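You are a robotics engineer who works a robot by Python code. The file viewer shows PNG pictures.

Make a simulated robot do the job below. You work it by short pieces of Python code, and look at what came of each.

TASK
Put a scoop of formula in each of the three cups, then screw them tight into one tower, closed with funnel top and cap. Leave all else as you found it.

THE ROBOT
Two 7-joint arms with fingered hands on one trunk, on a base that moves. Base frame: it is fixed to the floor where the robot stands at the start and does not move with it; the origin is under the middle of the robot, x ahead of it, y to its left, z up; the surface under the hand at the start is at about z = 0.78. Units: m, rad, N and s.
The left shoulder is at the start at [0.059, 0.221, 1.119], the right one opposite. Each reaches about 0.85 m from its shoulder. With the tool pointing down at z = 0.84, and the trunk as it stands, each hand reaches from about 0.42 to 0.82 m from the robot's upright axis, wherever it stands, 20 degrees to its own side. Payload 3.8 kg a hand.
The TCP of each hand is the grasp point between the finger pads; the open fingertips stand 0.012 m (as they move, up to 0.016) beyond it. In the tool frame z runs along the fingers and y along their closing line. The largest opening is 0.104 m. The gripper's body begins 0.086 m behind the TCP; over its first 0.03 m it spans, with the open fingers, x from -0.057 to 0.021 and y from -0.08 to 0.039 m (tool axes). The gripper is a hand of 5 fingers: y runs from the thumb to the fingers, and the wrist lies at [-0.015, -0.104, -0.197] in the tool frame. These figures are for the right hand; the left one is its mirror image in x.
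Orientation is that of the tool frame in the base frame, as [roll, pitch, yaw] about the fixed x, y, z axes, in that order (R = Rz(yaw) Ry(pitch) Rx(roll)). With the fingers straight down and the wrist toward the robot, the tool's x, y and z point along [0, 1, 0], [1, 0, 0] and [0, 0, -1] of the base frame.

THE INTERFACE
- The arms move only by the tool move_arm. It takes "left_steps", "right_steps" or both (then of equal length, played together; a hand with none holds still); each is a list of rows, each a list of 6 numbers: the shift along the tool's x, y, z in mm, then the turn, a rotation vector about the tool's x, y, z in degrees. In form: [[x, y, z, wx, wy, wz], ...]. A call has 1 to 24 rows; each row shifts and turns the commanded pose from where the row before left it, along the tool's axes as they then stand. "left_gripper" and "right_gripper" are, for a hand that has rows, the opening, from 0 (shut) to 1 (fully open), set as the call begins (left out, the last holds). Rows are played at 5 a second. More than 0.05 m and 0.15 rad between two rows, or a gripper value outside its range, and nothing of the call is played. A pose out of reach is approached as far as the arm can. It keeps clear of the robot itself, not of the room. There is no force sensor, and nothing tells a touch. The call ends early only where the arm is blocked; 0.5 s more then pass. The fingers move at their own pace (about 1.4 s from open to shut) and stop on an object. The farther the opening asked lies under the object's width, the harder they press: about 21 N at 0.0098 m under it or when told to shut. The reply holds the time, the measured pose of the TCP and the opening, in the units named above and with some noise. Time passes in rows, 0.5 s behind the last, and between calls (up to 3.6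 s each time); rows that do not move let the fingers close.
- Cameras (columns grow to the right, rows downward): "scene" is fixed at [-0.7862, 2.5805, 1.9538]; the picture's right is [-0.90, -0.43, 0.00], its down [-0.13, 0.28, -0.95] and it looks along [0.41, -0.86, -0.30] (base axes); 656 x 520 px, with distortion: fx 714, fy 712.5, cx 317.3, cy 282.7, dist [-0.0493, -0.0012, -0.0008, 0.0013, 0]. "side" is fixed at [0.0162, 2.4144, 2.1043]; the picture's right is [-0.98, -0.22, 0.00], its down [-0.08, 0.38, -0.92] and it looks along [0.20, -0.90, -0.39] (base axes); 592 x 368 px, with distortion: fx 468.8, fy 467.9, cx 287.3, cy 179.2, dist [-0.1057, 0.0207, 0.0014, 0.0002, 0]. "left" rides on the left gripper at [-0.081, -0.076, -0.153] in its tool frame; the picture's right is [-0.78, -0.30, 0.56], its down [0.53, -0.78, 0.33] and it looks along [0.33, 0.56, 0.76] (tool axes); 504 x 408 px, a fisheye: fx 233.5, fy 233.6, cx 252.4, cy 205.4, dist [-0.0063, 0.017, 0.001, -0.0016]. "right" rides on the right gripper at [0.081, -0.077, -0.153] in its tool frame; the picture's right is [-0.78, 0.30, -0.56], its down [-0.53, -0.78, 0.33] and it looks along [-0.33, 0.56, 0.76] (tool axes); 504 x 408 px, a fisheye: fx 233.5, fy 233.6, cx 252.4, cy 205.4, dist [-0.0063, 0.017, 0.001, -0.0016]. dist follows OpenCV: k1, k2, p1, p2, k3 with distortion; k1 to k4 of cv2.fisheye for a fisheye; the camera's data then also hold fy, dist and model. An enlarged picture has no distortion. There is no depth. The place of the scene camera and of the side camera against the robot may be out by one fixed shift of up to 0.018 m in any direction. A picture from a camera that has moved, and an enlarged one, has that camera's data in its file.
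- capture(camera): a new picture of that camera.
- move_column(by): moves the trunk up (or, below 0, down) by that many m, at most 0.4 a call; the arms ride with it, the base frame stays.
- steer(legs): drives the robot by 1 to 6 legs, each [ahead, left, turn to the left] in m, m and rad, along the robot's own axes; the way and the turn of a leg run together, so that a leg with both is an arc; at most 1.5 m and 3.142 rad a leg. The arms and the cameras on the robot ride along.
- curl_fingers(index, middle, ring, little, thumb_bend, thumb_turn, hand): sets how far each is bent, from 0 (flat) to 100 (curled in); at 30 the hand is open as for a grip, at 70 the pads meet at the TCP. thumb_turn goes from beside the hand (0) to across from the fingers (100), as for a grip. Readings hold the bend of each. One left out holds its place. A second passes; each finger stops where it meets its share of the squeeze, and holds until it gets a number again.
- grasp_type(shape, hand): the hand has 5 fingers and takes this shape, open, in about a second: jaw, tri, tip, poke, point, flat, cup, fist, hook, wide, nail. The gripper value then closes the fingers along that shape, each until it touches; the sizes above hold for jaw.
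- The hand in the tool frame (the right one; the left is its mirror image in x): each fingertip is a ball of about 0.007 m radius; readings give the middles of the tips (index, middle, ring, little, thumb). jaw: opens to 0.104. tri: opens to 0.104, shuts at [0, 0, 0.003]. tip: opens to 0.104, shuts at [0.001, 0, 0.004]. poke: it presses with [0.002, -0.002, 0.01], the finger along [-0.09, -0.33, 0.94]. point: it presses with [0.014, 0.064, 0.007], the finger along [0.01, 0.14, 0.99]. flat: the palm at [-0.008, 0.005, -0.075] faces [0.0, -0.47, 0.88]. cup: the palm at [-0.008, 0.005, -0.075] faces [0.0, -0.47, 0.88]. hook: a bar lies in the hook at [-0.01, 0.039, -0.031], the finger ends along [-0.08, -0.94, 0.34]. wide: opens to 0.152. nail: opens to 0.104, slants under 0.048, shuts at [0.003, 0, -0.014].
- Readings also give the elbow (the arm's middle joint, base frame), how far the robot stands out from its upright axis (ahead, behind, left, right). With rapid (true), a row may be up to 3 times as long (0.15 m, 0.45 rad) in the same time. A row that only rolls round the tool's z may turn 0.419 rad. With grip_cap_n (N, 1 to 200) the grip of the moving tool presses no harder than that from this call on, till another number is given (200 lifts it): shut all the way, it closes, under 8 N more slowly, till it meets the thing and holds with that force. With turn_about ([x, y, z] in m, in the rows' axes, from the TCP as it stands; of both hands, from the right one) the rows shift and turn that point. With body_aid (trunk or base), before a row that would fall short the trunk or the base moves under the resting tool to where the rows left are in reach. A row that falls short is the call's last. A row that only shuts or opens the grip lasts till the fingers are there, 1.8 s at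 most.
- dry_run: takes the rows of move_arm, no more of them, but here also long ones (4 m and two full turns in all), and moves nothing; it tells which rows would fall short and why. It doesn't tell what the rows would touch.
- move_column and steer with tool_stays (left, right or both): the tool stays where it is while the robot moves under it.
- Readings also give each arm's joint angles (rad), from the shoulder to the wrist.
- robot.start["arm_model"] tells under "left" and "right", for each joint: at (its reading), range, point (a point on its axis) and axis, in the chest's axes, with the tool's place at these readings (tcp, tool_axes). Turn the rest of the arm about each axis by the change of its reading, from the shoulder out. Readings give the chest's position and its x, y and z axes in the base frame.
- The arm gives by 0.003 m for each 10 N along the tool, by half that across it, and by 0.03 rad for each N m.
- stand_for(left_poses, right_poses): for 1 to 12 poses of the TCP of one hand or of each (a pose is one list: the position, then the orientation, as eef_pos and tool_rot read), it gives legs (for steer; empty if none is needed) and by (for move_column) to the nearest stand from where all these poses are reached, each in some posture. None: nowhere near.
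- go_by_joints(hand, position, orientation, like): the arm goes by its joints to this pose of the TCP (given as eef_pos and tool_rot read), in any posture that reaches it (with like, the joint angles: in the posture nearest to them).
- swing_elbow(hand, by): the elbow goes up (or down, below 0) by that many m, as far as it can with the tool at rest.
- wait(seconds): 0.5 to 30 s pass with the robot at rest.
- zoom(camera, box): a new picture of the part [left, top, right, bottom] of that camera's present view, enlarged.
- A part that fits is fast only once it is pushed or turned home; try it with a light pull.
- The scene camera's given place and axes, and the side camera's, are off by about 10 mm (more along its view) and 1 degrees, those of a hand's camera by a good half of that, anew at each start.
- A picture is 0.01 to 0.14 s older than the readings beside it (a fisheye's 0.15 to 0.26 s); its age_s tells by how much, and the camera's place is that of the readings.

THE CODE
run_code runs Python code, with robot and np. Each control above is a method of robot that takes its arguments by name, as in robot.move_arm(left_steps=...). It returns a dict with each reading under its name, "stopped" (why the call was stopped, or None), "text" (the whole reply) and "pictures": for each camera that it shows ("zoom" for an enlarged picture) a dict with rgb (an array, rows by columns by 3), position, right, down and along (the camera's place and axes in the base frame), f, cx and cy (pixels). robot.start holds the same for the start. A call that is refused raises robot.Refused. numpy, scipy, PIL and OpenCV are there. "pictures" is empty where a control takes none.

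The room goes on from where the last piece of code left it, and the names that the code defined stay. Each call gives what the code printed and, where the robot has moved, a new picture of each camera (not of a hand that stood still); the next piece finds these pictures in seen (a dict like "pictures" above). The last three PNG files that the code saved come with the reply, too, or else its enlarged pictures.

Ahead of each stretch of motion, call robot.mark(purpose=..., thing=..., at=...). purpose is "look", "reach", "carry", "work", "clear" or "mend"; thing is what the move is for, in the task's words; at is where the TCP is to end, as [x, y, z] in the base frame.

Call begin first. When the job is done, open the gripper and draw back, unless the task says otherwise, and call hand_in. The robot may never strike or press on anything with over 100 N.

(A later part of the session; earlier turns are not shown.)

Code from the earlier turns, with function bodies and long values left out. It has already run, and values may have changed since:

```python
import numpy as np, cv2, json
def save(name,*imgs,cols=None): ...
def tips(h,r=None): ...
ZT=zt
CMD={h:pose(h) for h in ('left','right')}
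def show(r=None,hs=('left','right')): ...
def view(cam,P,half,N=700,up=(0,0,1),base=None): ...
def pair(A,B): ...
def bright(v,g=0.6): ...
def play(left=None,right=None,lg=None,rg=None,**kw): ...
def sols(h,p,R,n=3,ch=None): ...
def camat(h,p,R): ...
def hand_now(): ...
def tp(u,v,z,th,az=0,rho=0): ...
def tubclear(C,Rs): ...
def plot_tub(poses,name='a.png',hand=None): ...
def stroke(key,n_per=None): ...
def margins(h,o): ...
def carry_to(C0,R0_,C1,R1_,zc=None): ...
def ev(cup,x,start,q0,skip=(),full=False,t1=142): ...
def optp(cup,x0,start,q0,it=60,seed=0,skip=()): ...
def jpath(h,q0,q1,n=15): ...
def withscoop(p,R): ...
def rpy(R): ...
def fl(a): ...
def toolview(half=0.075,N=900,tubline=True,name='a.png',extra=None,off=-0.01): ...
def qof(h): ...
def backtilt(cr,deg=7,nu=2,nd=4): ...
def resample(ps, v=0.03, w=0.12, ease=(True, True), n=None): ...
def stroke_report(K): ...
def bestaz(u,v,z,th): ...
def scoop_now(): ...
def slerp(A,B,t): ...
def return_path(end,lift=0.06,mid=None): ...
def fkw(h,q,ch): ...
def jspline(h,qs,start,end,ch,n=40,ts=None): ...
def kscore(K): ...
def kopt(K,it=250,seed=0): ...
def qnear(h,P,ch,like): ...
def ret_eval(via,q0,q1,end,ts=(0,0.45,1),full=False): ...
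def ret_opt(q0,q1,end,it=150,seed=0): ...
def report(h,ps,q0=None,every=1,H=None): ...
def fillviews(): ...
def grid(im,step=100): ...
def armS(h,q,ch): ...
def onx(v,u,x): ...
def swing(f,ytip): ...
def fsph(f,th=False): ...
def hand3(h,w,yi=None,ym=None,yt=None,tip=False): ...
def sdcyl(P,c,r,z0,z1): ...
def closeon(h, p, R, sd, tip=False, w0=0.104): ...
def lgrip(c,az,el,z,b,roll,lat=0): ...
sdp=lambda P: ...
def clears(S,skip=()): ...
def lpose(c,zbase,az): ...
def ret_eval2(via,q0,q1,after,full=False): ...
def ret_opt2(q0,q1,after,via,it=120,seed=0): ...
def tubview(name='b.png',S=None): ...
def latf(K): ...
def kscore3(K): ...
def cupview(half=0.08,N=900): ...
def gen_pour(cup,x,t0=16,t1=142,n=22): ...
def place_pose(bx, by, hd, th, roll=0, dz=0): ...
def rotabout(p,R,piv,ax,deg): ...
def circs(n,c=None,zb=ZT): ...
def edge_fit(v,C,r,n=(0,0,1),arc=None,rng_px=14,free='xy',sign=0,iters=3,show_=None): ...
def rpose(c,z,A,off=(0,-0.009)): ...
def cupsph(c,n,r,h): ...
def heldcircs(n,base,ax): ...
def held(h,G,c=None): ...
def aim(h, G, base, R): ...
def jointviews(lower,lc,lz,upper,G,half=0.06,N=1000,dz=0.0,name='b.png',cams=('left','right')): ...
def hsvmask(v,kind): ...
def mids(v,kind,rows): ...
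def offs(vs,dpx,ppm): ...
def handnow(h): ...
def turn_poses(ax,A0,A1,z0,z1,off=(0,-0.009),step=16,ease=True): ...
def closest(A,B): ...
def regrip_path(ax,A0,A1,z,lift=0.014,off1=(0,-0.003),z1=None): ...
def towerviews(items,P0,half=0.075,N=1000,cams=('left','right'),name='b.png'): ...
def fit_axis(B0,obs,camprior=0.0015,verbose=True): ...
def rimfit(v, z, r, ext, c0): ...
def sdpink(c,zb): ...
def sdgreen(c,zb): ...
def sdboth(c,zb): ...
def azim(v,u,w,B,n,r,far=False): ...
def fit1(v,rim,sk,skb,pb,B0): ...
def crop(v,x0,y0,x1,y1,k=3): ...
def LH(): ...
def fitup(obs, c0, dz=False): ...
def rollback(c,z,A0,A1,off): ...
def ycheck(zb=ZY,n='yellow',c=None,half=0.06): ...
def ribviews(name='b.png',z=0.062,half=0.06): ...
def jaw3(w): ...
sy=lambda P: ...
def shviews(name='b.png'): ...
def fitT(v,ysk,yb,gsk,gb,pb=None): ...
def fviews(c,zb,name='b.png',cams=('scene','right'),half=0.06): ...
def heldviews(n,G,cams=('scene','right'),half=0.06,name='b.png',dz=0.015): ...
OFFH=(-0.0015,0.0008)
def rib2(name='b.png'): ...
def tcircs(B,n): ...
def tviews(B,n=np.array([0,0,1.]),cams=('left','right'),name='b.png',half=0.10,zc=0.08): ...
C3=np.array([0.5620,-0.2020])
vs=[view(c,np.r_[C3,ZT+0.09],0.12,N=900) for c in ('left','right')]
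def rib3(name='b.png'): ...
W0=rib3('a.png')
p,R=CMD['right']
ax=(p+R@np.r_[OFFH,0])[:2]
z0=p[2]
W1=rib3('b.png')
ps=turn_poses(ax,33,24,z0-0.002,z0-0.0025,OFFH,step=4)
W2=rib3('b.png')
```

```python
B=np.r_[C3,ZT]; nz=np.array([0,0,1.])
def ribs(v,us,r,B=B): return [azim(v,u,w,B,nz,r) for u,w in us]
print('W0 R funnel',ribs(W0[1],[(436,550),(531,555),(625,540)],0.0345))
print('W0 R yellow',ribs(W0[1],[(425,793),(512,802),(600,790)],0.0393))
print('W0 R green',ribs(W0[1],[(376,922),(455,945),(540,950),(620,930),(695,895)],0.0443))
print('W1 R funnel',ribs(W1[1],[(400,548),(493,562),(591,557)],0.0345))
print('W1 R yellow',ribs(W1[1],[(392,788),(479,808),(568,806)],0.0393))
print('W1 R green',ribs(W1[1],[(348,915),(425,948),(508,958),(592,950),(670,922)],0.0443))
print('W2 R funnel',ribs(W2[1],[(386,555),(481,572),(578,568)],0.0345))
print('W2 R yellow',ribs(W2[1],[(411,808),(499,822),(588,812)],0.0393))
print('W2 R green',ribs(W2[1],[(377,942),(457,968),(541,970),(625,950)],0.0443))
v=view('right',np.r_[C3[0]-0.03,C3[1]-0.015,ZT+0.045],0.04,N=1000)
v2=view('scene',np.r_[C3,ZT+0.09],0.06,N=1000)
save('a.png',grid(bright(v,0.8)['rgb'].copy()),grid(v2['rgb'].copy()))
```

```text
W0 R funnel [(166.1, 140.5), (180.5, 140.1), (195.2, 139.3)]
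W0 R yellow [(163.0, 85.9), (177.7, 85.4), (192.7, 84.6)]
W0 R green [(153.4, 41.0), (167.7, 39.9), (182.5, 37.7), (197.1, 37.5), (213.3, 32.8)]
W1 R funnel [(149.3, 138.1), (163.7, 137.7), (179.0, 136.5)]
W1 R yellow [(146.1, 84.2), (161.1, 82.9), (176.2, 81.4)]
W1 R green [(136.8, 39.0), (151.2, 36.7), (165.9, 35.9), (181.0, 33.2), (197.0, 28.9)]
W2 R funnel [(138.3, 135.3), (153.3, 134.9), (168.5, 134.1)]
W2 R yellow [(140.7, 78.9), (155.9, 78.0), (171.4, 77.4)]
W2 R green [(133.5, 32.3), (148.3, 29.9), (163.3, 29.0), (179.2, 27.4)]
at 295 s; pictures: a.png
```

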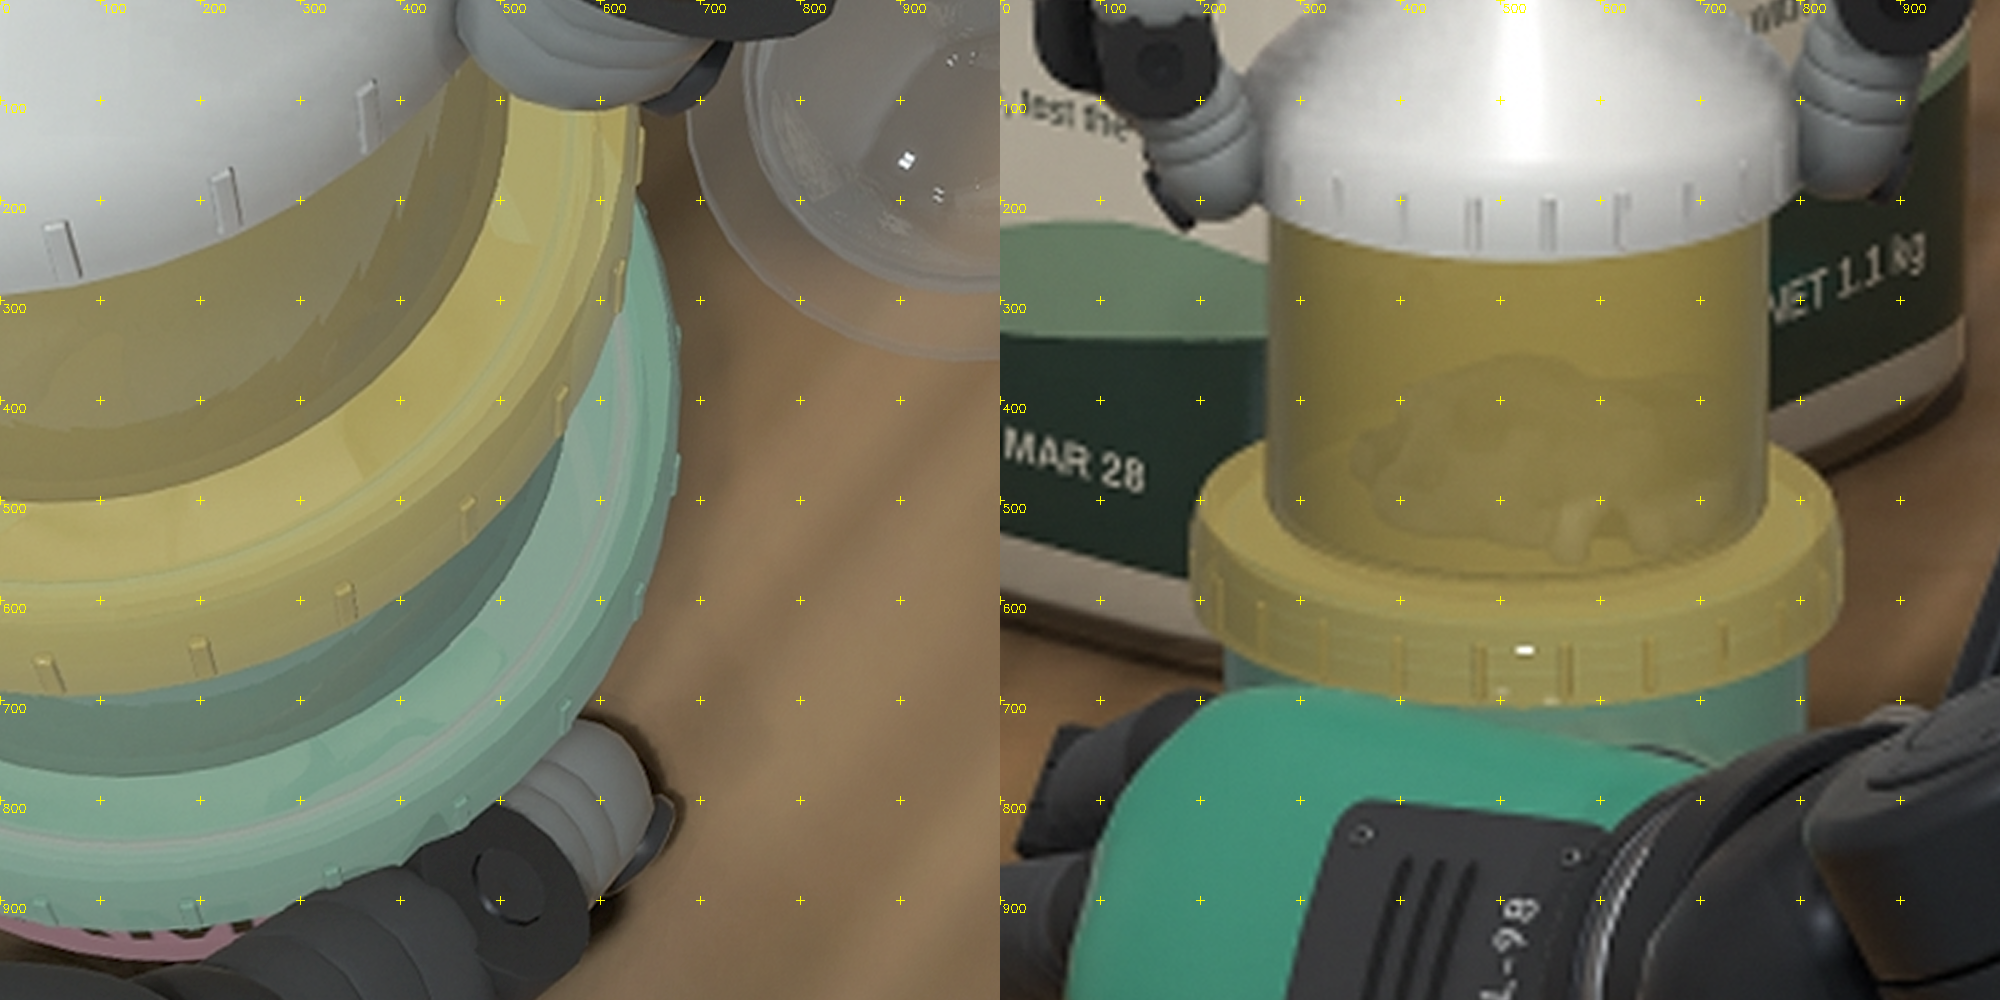

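```python
ps=turn_poses(ax,24,18,z0-0.0025,z0-0.0035,OFFH,step=3)
robot.mark(purpose='work',thing='funnel top (screw tight)',at=[float(x) for x in ps[-1][0]])
r=play(right=ps); show()
print(tips('left')); print(tips('right'))
W3=rib3('b.png')
```

```text
t 295.8 stopped None chest [0.0973, -0.21, 1.2305]
left [ 0.5623 -0.2     0.8005] err mm [-0.8 -1.  -1. ] deg [ 0.1  0.4 -0.8] w 0.0797 bend [41.0, 44.0, 100.0, 100.0, 37.0, 99.0] q [0.202, 0.663, -0.904, 1.744, -0.616, -0.278, 2.304] elbow [0.196, 0.171, 0.9871]
right [ 0.5584 -0.1972  0.919 ] err mm [-0.8 -0.4  2.5] deg [ 0.  -0.3  1.1] w 0.059 bend [48.0, 46.0, 100.0, 100.0, 48.0, 100.0] q [1.424, 0.543, -1.689, 1.957, 0.695, -1.169, 1.258] elbow [0.3908, -0.5647, 1.169]
[[ 0.6073 -0.1989  0.8124]
 [ 0.6028 -0.1892  0.7968]
 [ 0.5411 -0.1337  0.8153]
 [ 0.5398 -0.1233  0.8079]
 [ 0.5172 -0.2125  0.7908]]
[[ 0.5893 -0.1772  0.9152]
 [ 0.597  -0.1918  0.9161]
 [ 0.5632 -0.2235  0.984 ]
 [ 0.565  -0.2338  0.9899]
 [ 0.5215 -0.2114  0.9164]]
at 296 s; pictures: scene, right, side, b.png
```

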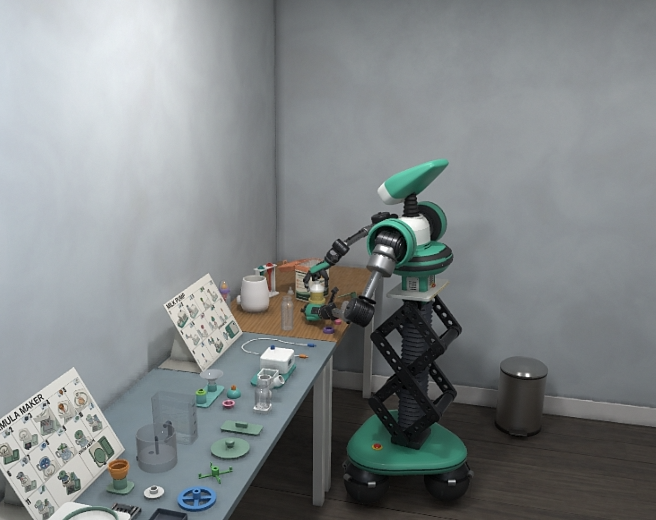

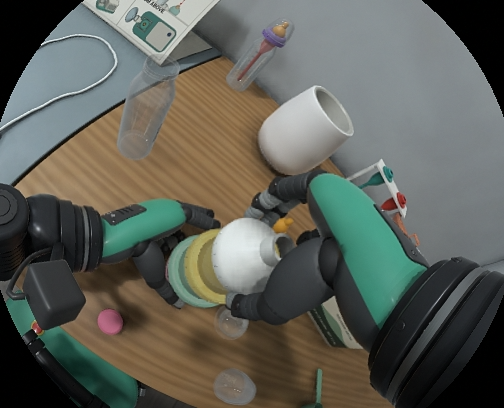

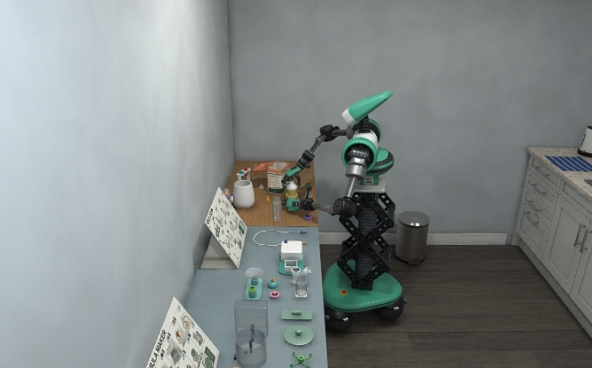

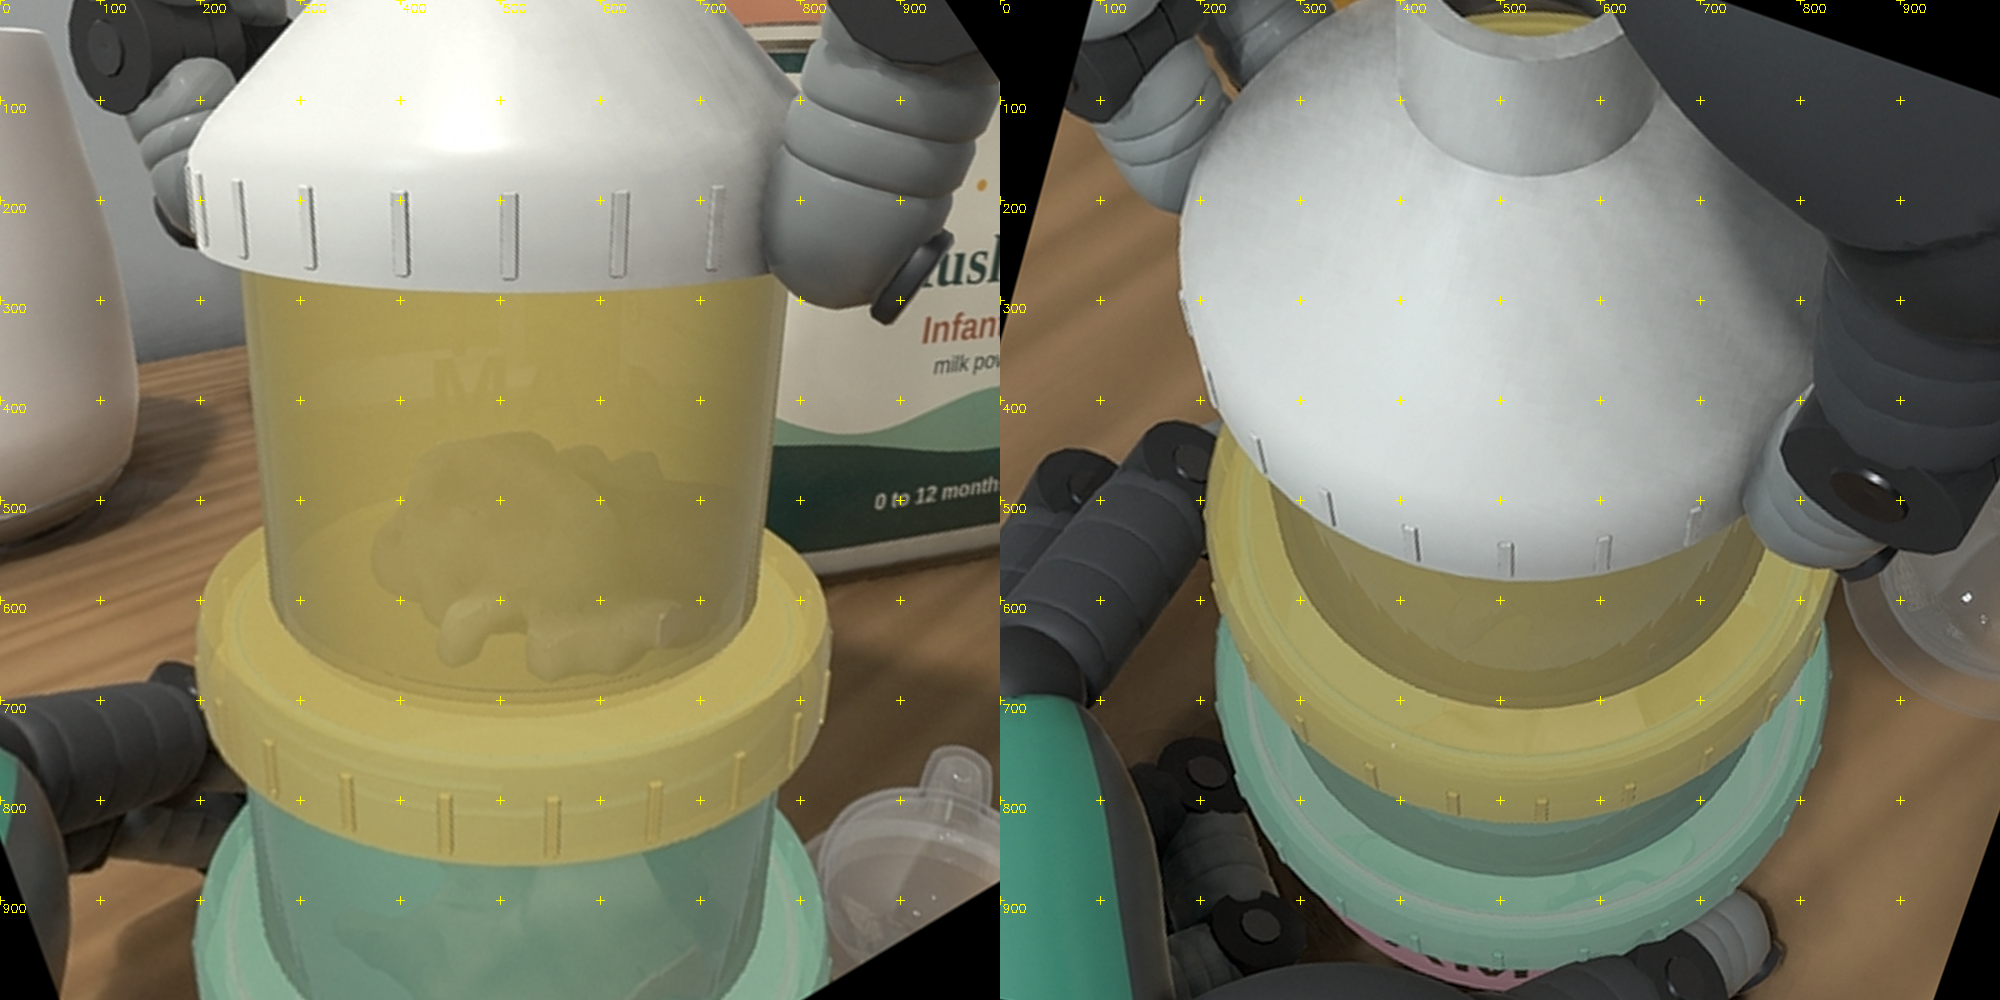

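```python
ps=turn_poses(ax,18,9,z0-0.0035,z0-0.0035,OFFH,step=4)
robot.mark(purpose='work',thing='funnel top (screw tight)',at=[float(x) for x in ps[-1][0]])
r=play(right=ps); show()
print(tips('left')); print(tips('right'))
W4=rib3('b.png')
```

```text
t 297.1 stopped None chest [0.0973, -0.2101, 1.2305]
left [ 0.5623 -0.1988  0.799 ] err mm [-0.8  0.2 -2.5] deg [ 0.2  0.1 -0.5] w 0.0793 bend [41.0, 44.0, 100.0, 100.0, 37.0, 99.0] q [0.194, 0.658, -0.895, 1.745, -0.627, -0.278, 2.306] elbow [0.1938, 0.1684, 0.9865]
right [ 0.5599 -0.1987  0.9178] err mm [ 0.5 -2.1  1.3] deg [-0.1 -0.   0.9] w 0.0599 bend [47.0, 47.0, 100.0, 100.0, 48.0, 100.0] q [1.4, 0.496, -1.67, 1.944, 0.658, -1.304, 1.408] elbow [0.3952, -0.551, 1.1624]
[[ 0.6072 -0.1975  0.8111]
 [ 0.6027 -0.1878  0.7955]
 [ 0.5406 -0.1327  0.8138]
 [ 0.5393 -0.1223  0.8064]
 [ 0.5173 -0.2115  0.789 ]]
[[ 0.5952 -0.1845  0.9136]
 [ 0.5981 -0.2023  0.915 ]
 [ 0.5606 -0.2254  0.9828]
 [ 0.5608 -0.2358  0.9887]
 [ 0.5212 -0.2068  0.9154]]
at 297 s; pictures: scene, right, side, b.png
```

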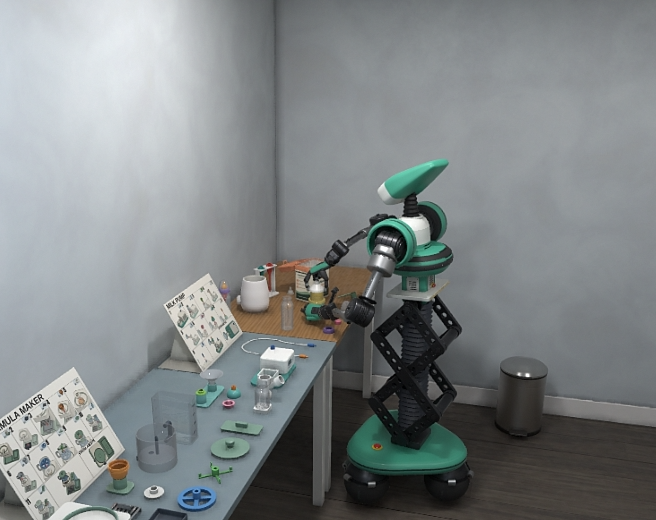

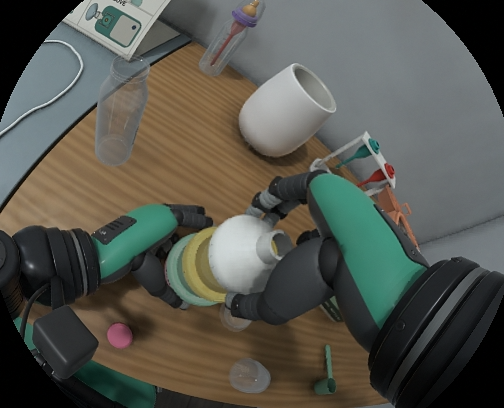

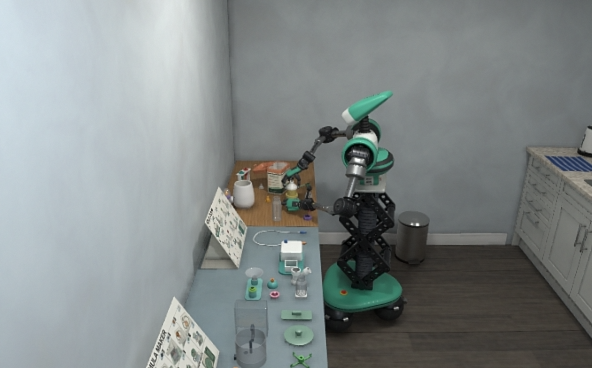

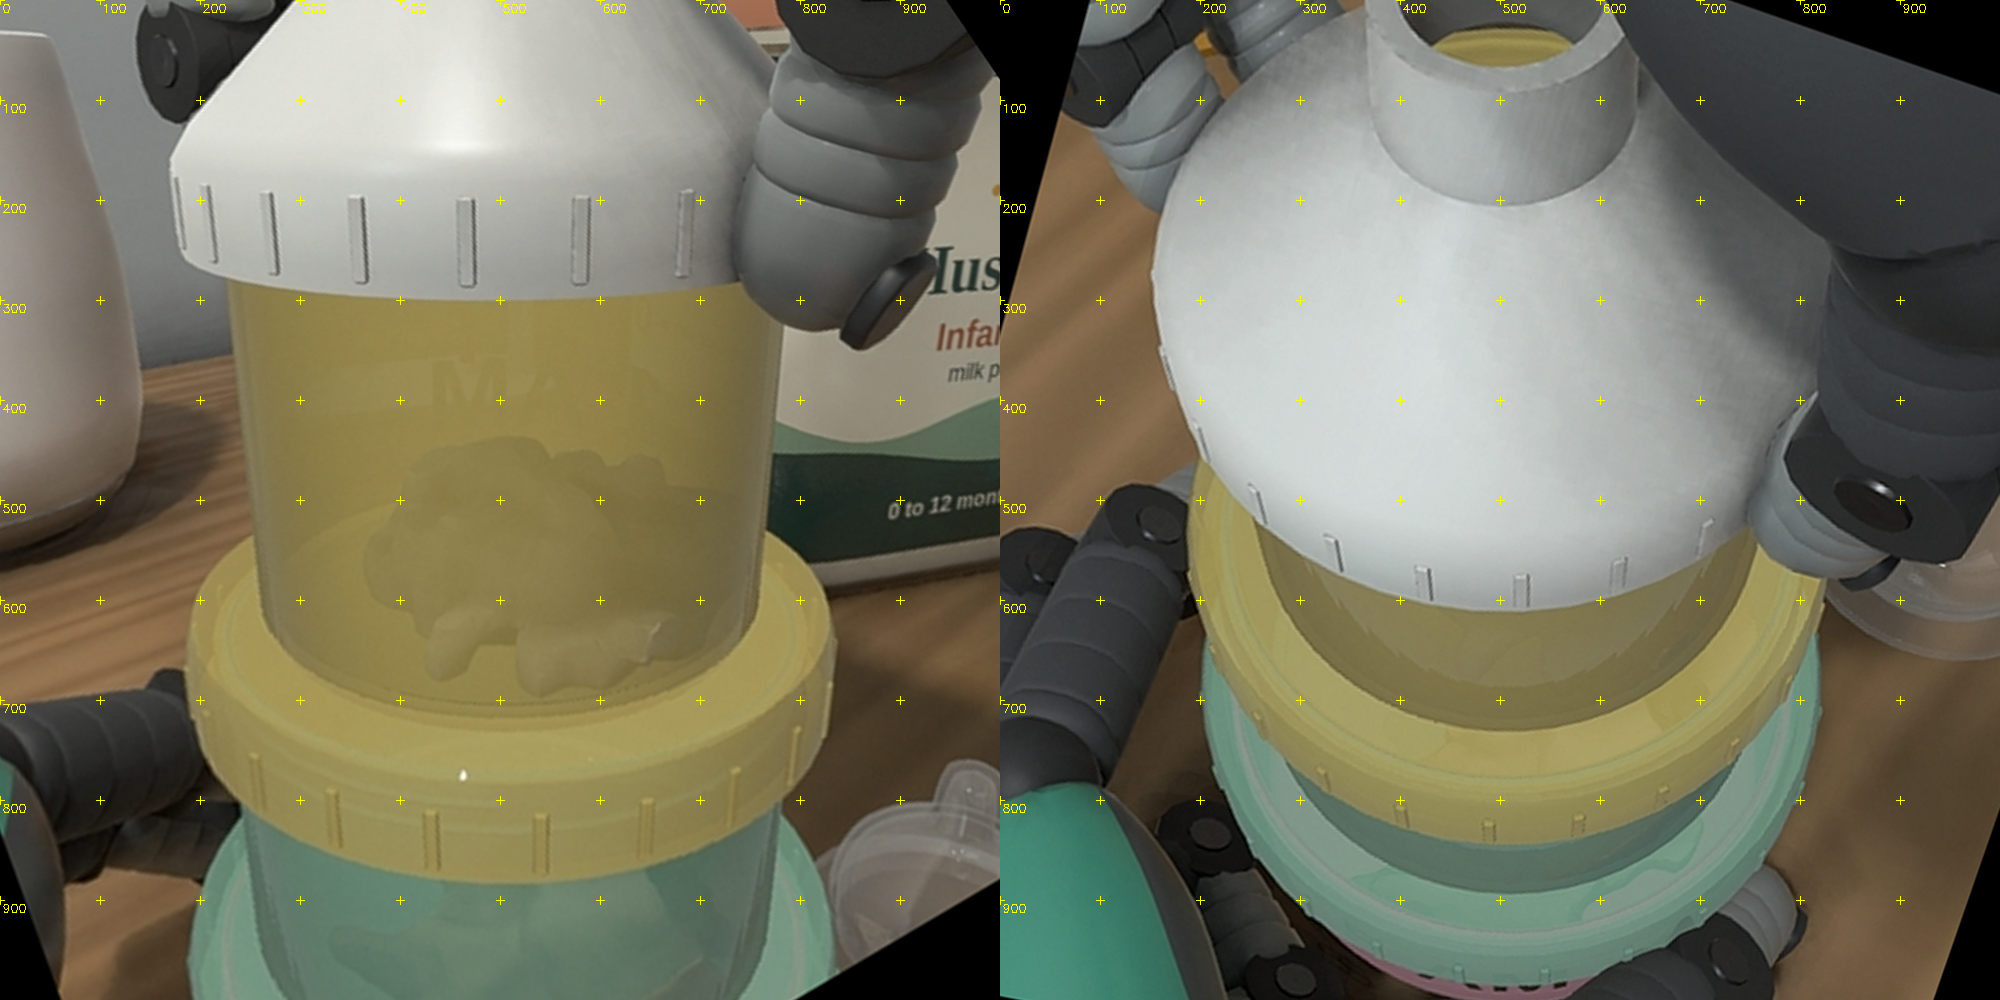

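```python
print('W3 R funnel',ribs(W3[1],[(412,543),(506,558),(604,553)],0.0345))
print('W3 R yellow',ribs(W3[1],[(371,775),(453,802),(542,810),(630,795)],0.0393))
print('W3 R green',ribs(W3[1],[(416,945),(499,960),(584,957),(665,930)],0.0443))
print('W4 R funnel',ribs(W4[1],[(424,583),(521,590),(619,574)],0.0345))
print('W4 R yellow',ribs(W4[1],[(401,816),(489,831),(578,825)],0.0393))
print('W4 R green',ribs(W4[1],[(378,950),(459,973),(545,977),(628,958)],0.0443))
for i,(W,f,y) in enumerate([(W0,[(390,240),(498,243),(607,241)],[(374,823),(477,838),(585,833)]),(W1,[(383,238),(490,241),(599,240)],[(368,813),(470,827),(576,826)]),(W2,[(427,235),(537,236),(645,233)],[(350,805),(448,823),(556,826)]),(W3,[(401,233),(510,236),(619,234)],[(347,801),(445,823),(553,826)]),(W4,[(358,240),(467,243),(581,241)],[(432,841),(541,843),(647,828)])]):
    print(i,'L funnel',ribs(W[0],f,0.0345),'yellow',ribs(W[0],y,0.0393))
vs=[view('left',np.r_[C3,ZT+0.135],0.04,N=1000),view('scene',np.r_[C3,ZT+0.11],0.06,N=1000)]
save('a.png',*[grid(v['rgb'].copy()) for v in vs])
```

```text
W3 R funnel [(137.6, 139.3), (152.0, 138.0), (167.3, 136.2)]
W3 R yellow [(128.8, 86.1), (143.0, 84.0), (158.0, 81.4), (173.9, 78.5)]
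W3 R green [(135.9, 37.5), (150.6, 35.4), (165.9, 31.1), (182.5, 26.5)]
W4 R funnel [(129.5, 130.8), (144.9, 130.7), (160.9, 130.2)]
W4 R yellow [(123.9, 74.9), (139.5, 74.6), (155.2, 73.5)]
W4 R green [(118.7, 28.4), (133.9, 27.7), (149.5, 25.3), (165.6, 22.4)]
0 L funnel [(134.4, 136.1), (149.5, 136.0), (164.6, 136.0)] yellow [(131.3, 80.5), (146.4, 80.2), (161.8, 80.2)]
1 L funnel [(133.1, 136.7), (147.8, 136.7), (162.7, 136.6)] yellow [(129.9, 82.0), (144.9, 82.0), (159.9, 81.7)]
2 L funnel [(139.3, 137.2), (154.1, 137.2), (169.4, 137.1)] yellow [(127.0, 82.5), (141.8, 82.4), (157.0, 82.0)]
3 L funnel [(135.7, 137.3), (150.5, 137.2), (165.6, 137.1)] yellow [(126.6, 82.9), (141.4, 82.3), (156.6, 82.0)]
4 L funnel [(129.6, 136.3), (145.2, 136.4), (160.8, 136.4)] yellow [(139.9, 79.6), (155.4, 79.7), (171.5, 79.3)]
at 297 s; pictures: a.png
```

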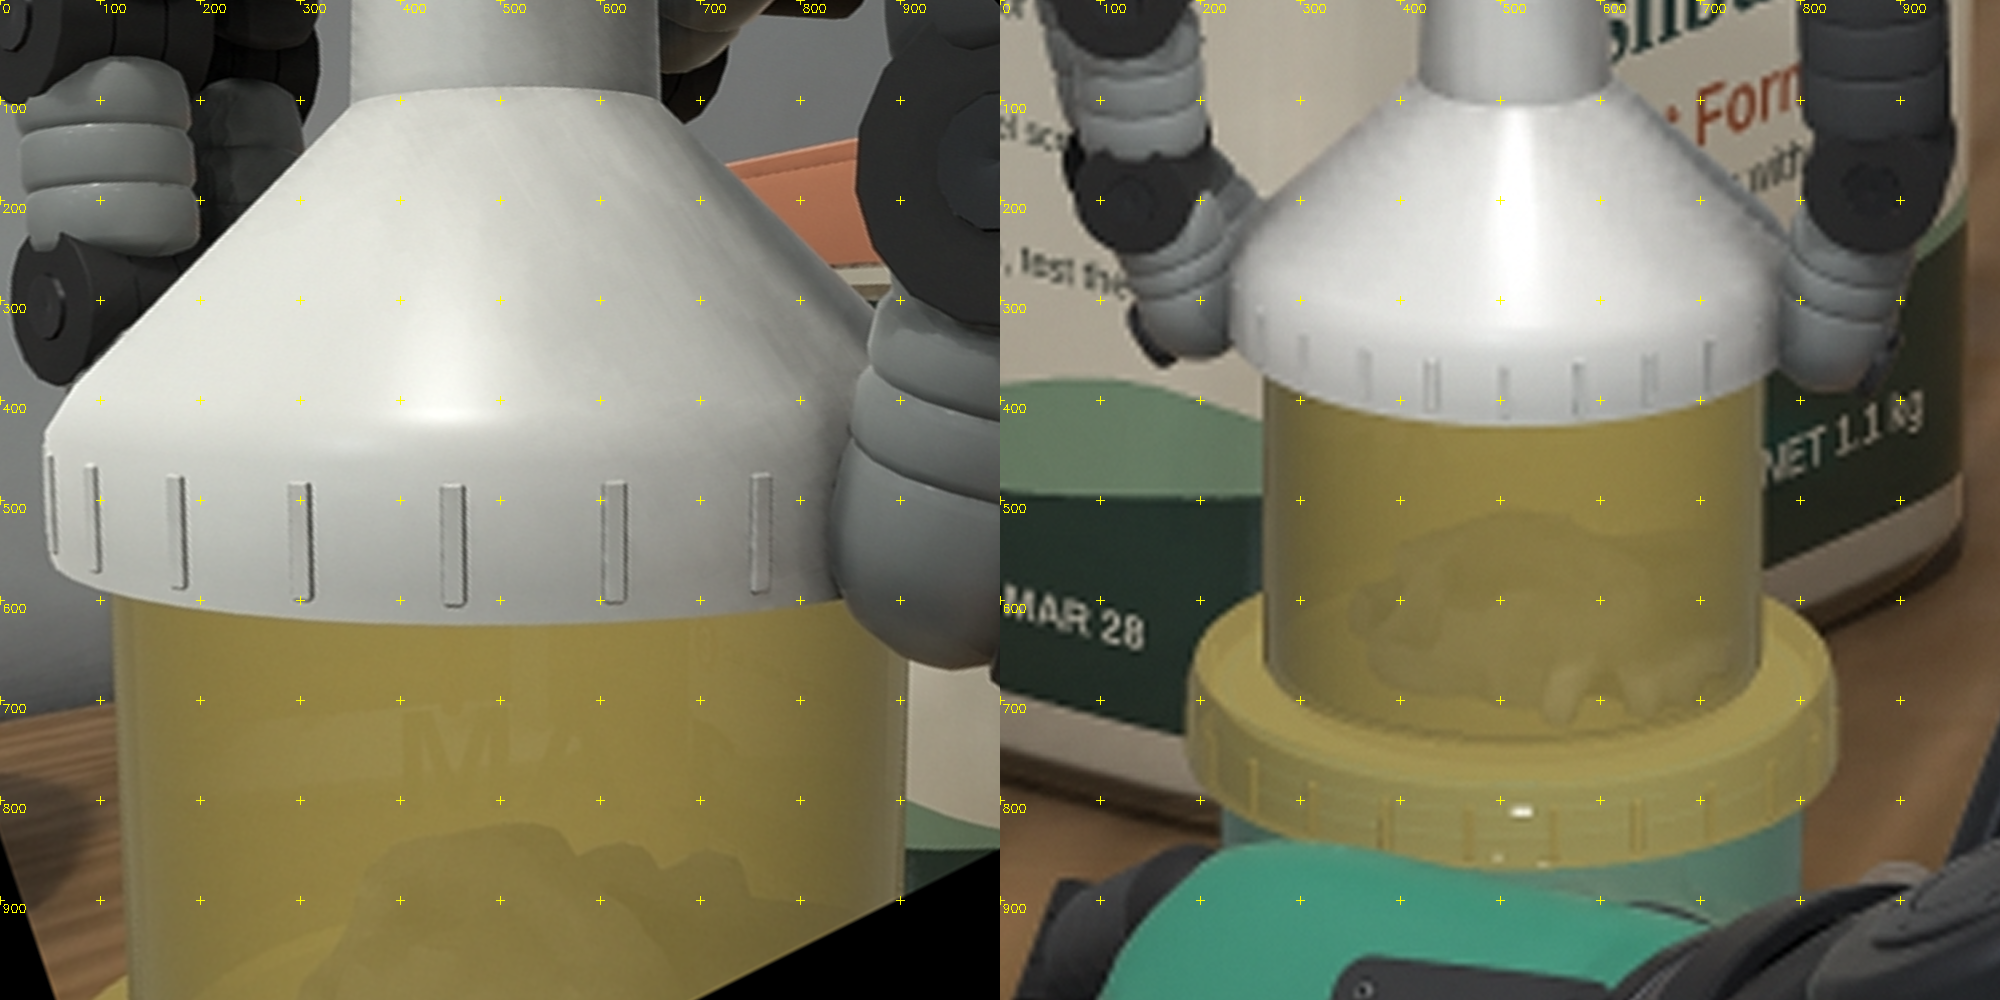

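```python
ps=turn_poses(ax,9,-6,z0-0.0035,z0-0.0035,OFFH,step=4)
robot.mark(purpose='work',thing='funnel top (screw tight)',at=[float(x) for x in ps[-1][0]])
r=play(right=ps); show()
print(tips('left')); print(tips('right'))
W5=rib3('b.png')
```

```text
t 298.6 stopped None chest [0.0973, -0.2099, 1.2302]
left [ 0.5638 -0.1982  0.8021] err mm [0.7 0.8 0.6] deg [-0.1  0.  -0.1] w 0.0799 bend [41.0, 44.0, 100.0, 100.0, 36.0, 98.0] q [0.187, 0.658, -0.887, 1.752, -0.632, -0.283, 2.309] elbow [0.1946, 0.1695, 0.9848]
right [ 0.5605 -0.2021  0.917 ] err mm [ 0.7 -5.7  0.5] deg [-0.4  0.3  0.2] w 0.0583 bend [45.0, 49.0, 100.0, 100.0, 48.0, 99.0] q [1.382, 0.405, -1.655, 1.894, 0.649, -1.511, 1.641] elbow [0.3988, -0.5251, 1.1562]
[[ 0.6083 -0.1953  0.8123]
 [ 0.6042 -0.1869  0.7986]
 [ 0.5417 -0.1322  0.8165]
 [ 0.5403 -0.1218  0.809 ]
 [ 0.5182 -0.2131  0.7938]]
[[ 0.6012 -0.1981  0.9132]
 [ 0.5941 -0.2154  0.9133]
 [ 0.5544 -0.2276  0.9822]
 [ 0.5518 -0.2376  0.9882]
 [ 0.5242 -0.1976  0.9143]]
at 299 s; pictures: scene, right, side, b.png
```

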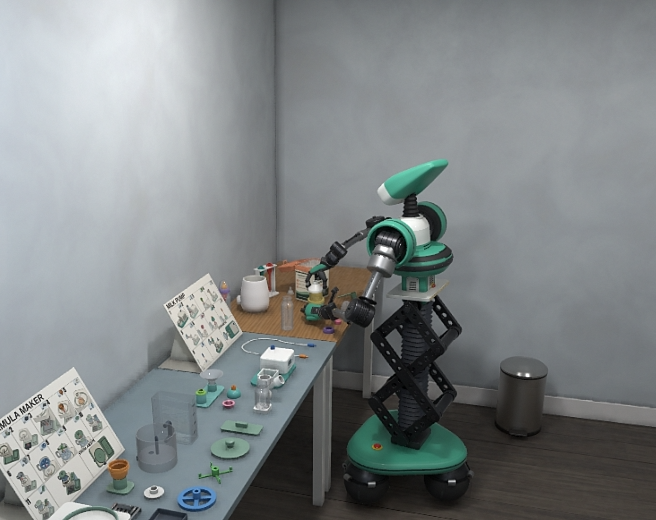

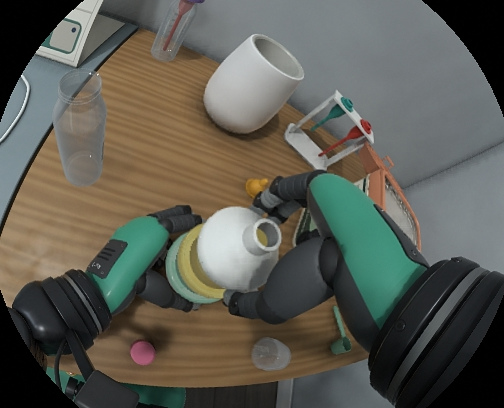

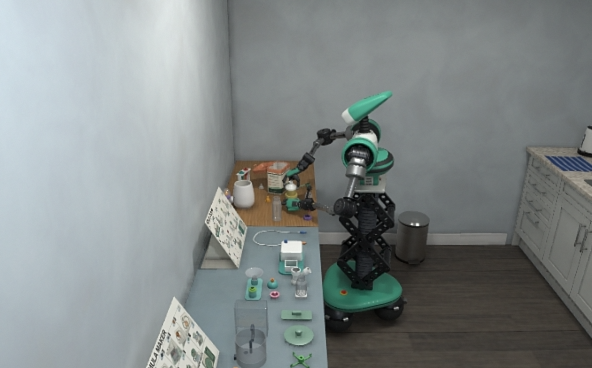

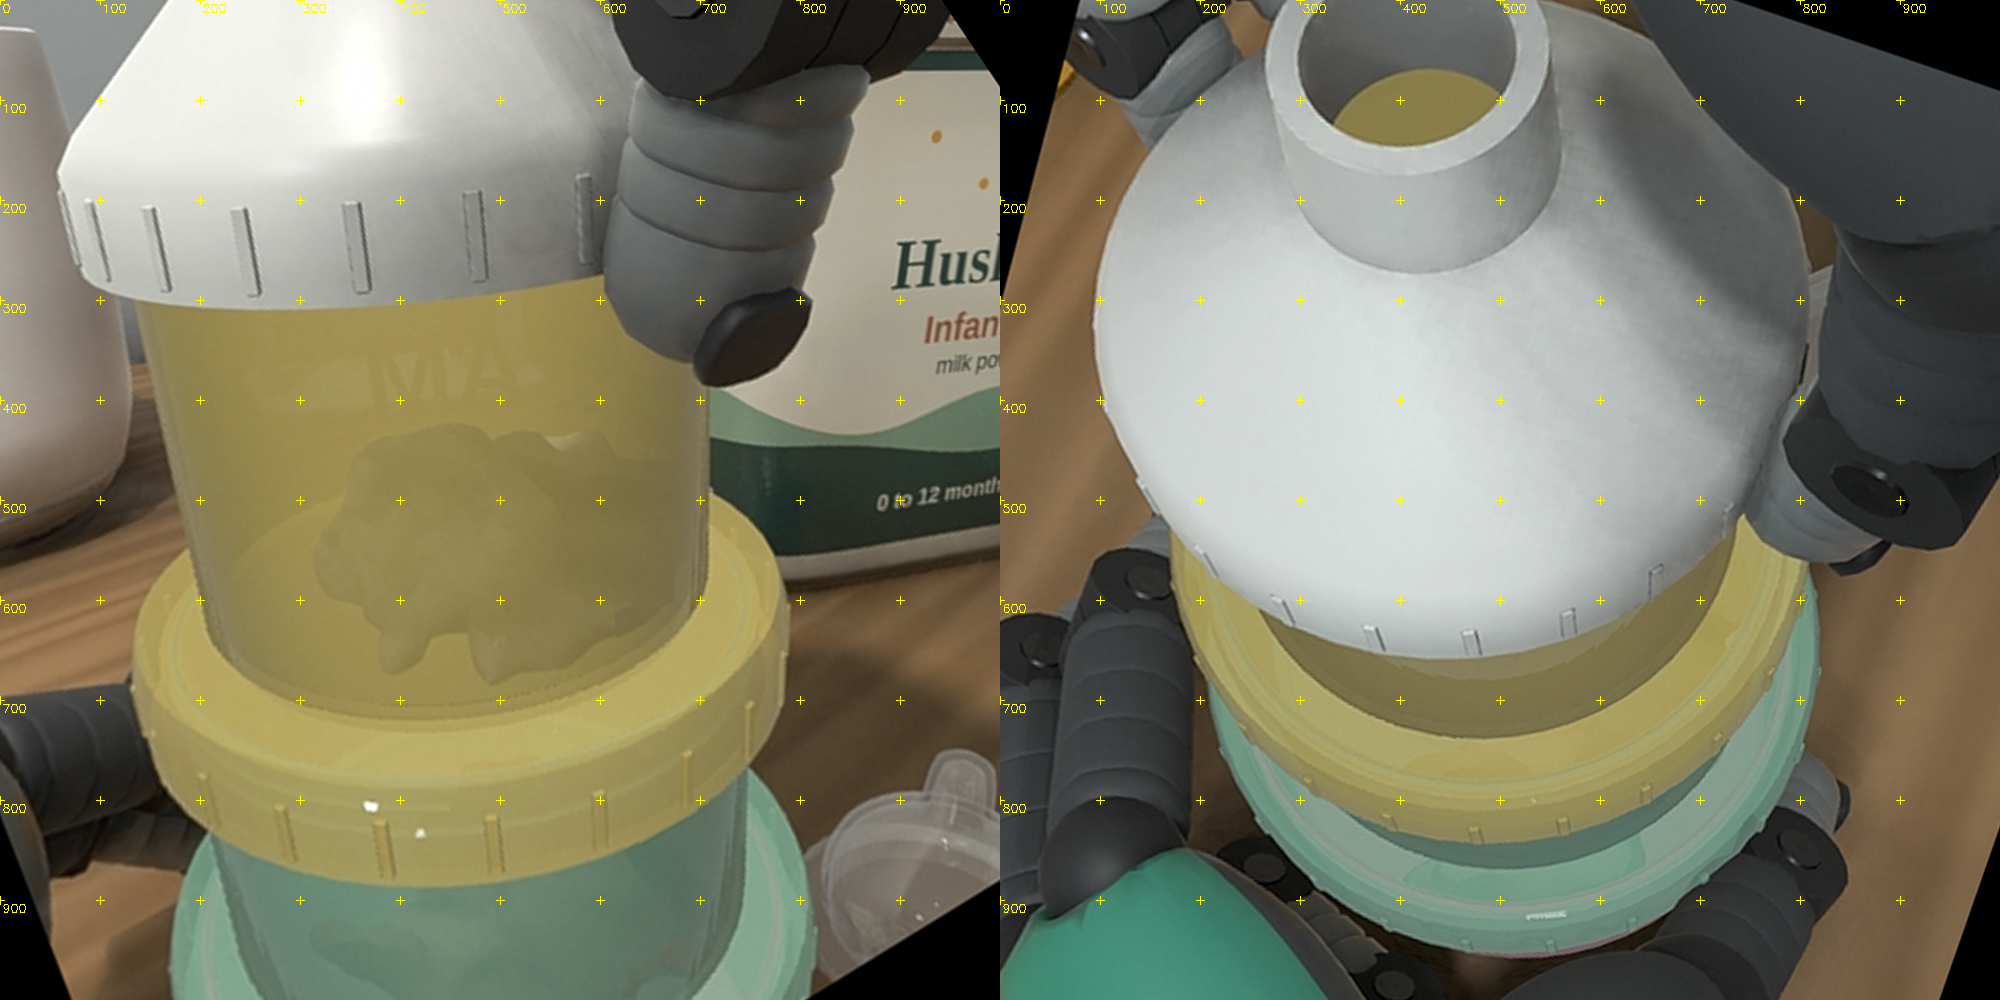

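```python
vs=[view(c,np.r_[C3,ZT+0.09],0.11,N=1000) for c in ('scene','side','left','right')]
save('a.png',*[grid(bright(v,0.85)['rgb'].copy()) for v in vs[:2]])
save('b.png',*[grid(bright(v,0.85)['rgb'].copy()) for v in vs[2:]])
```

```text
at 299 s; pictures: a.png, b.png
```

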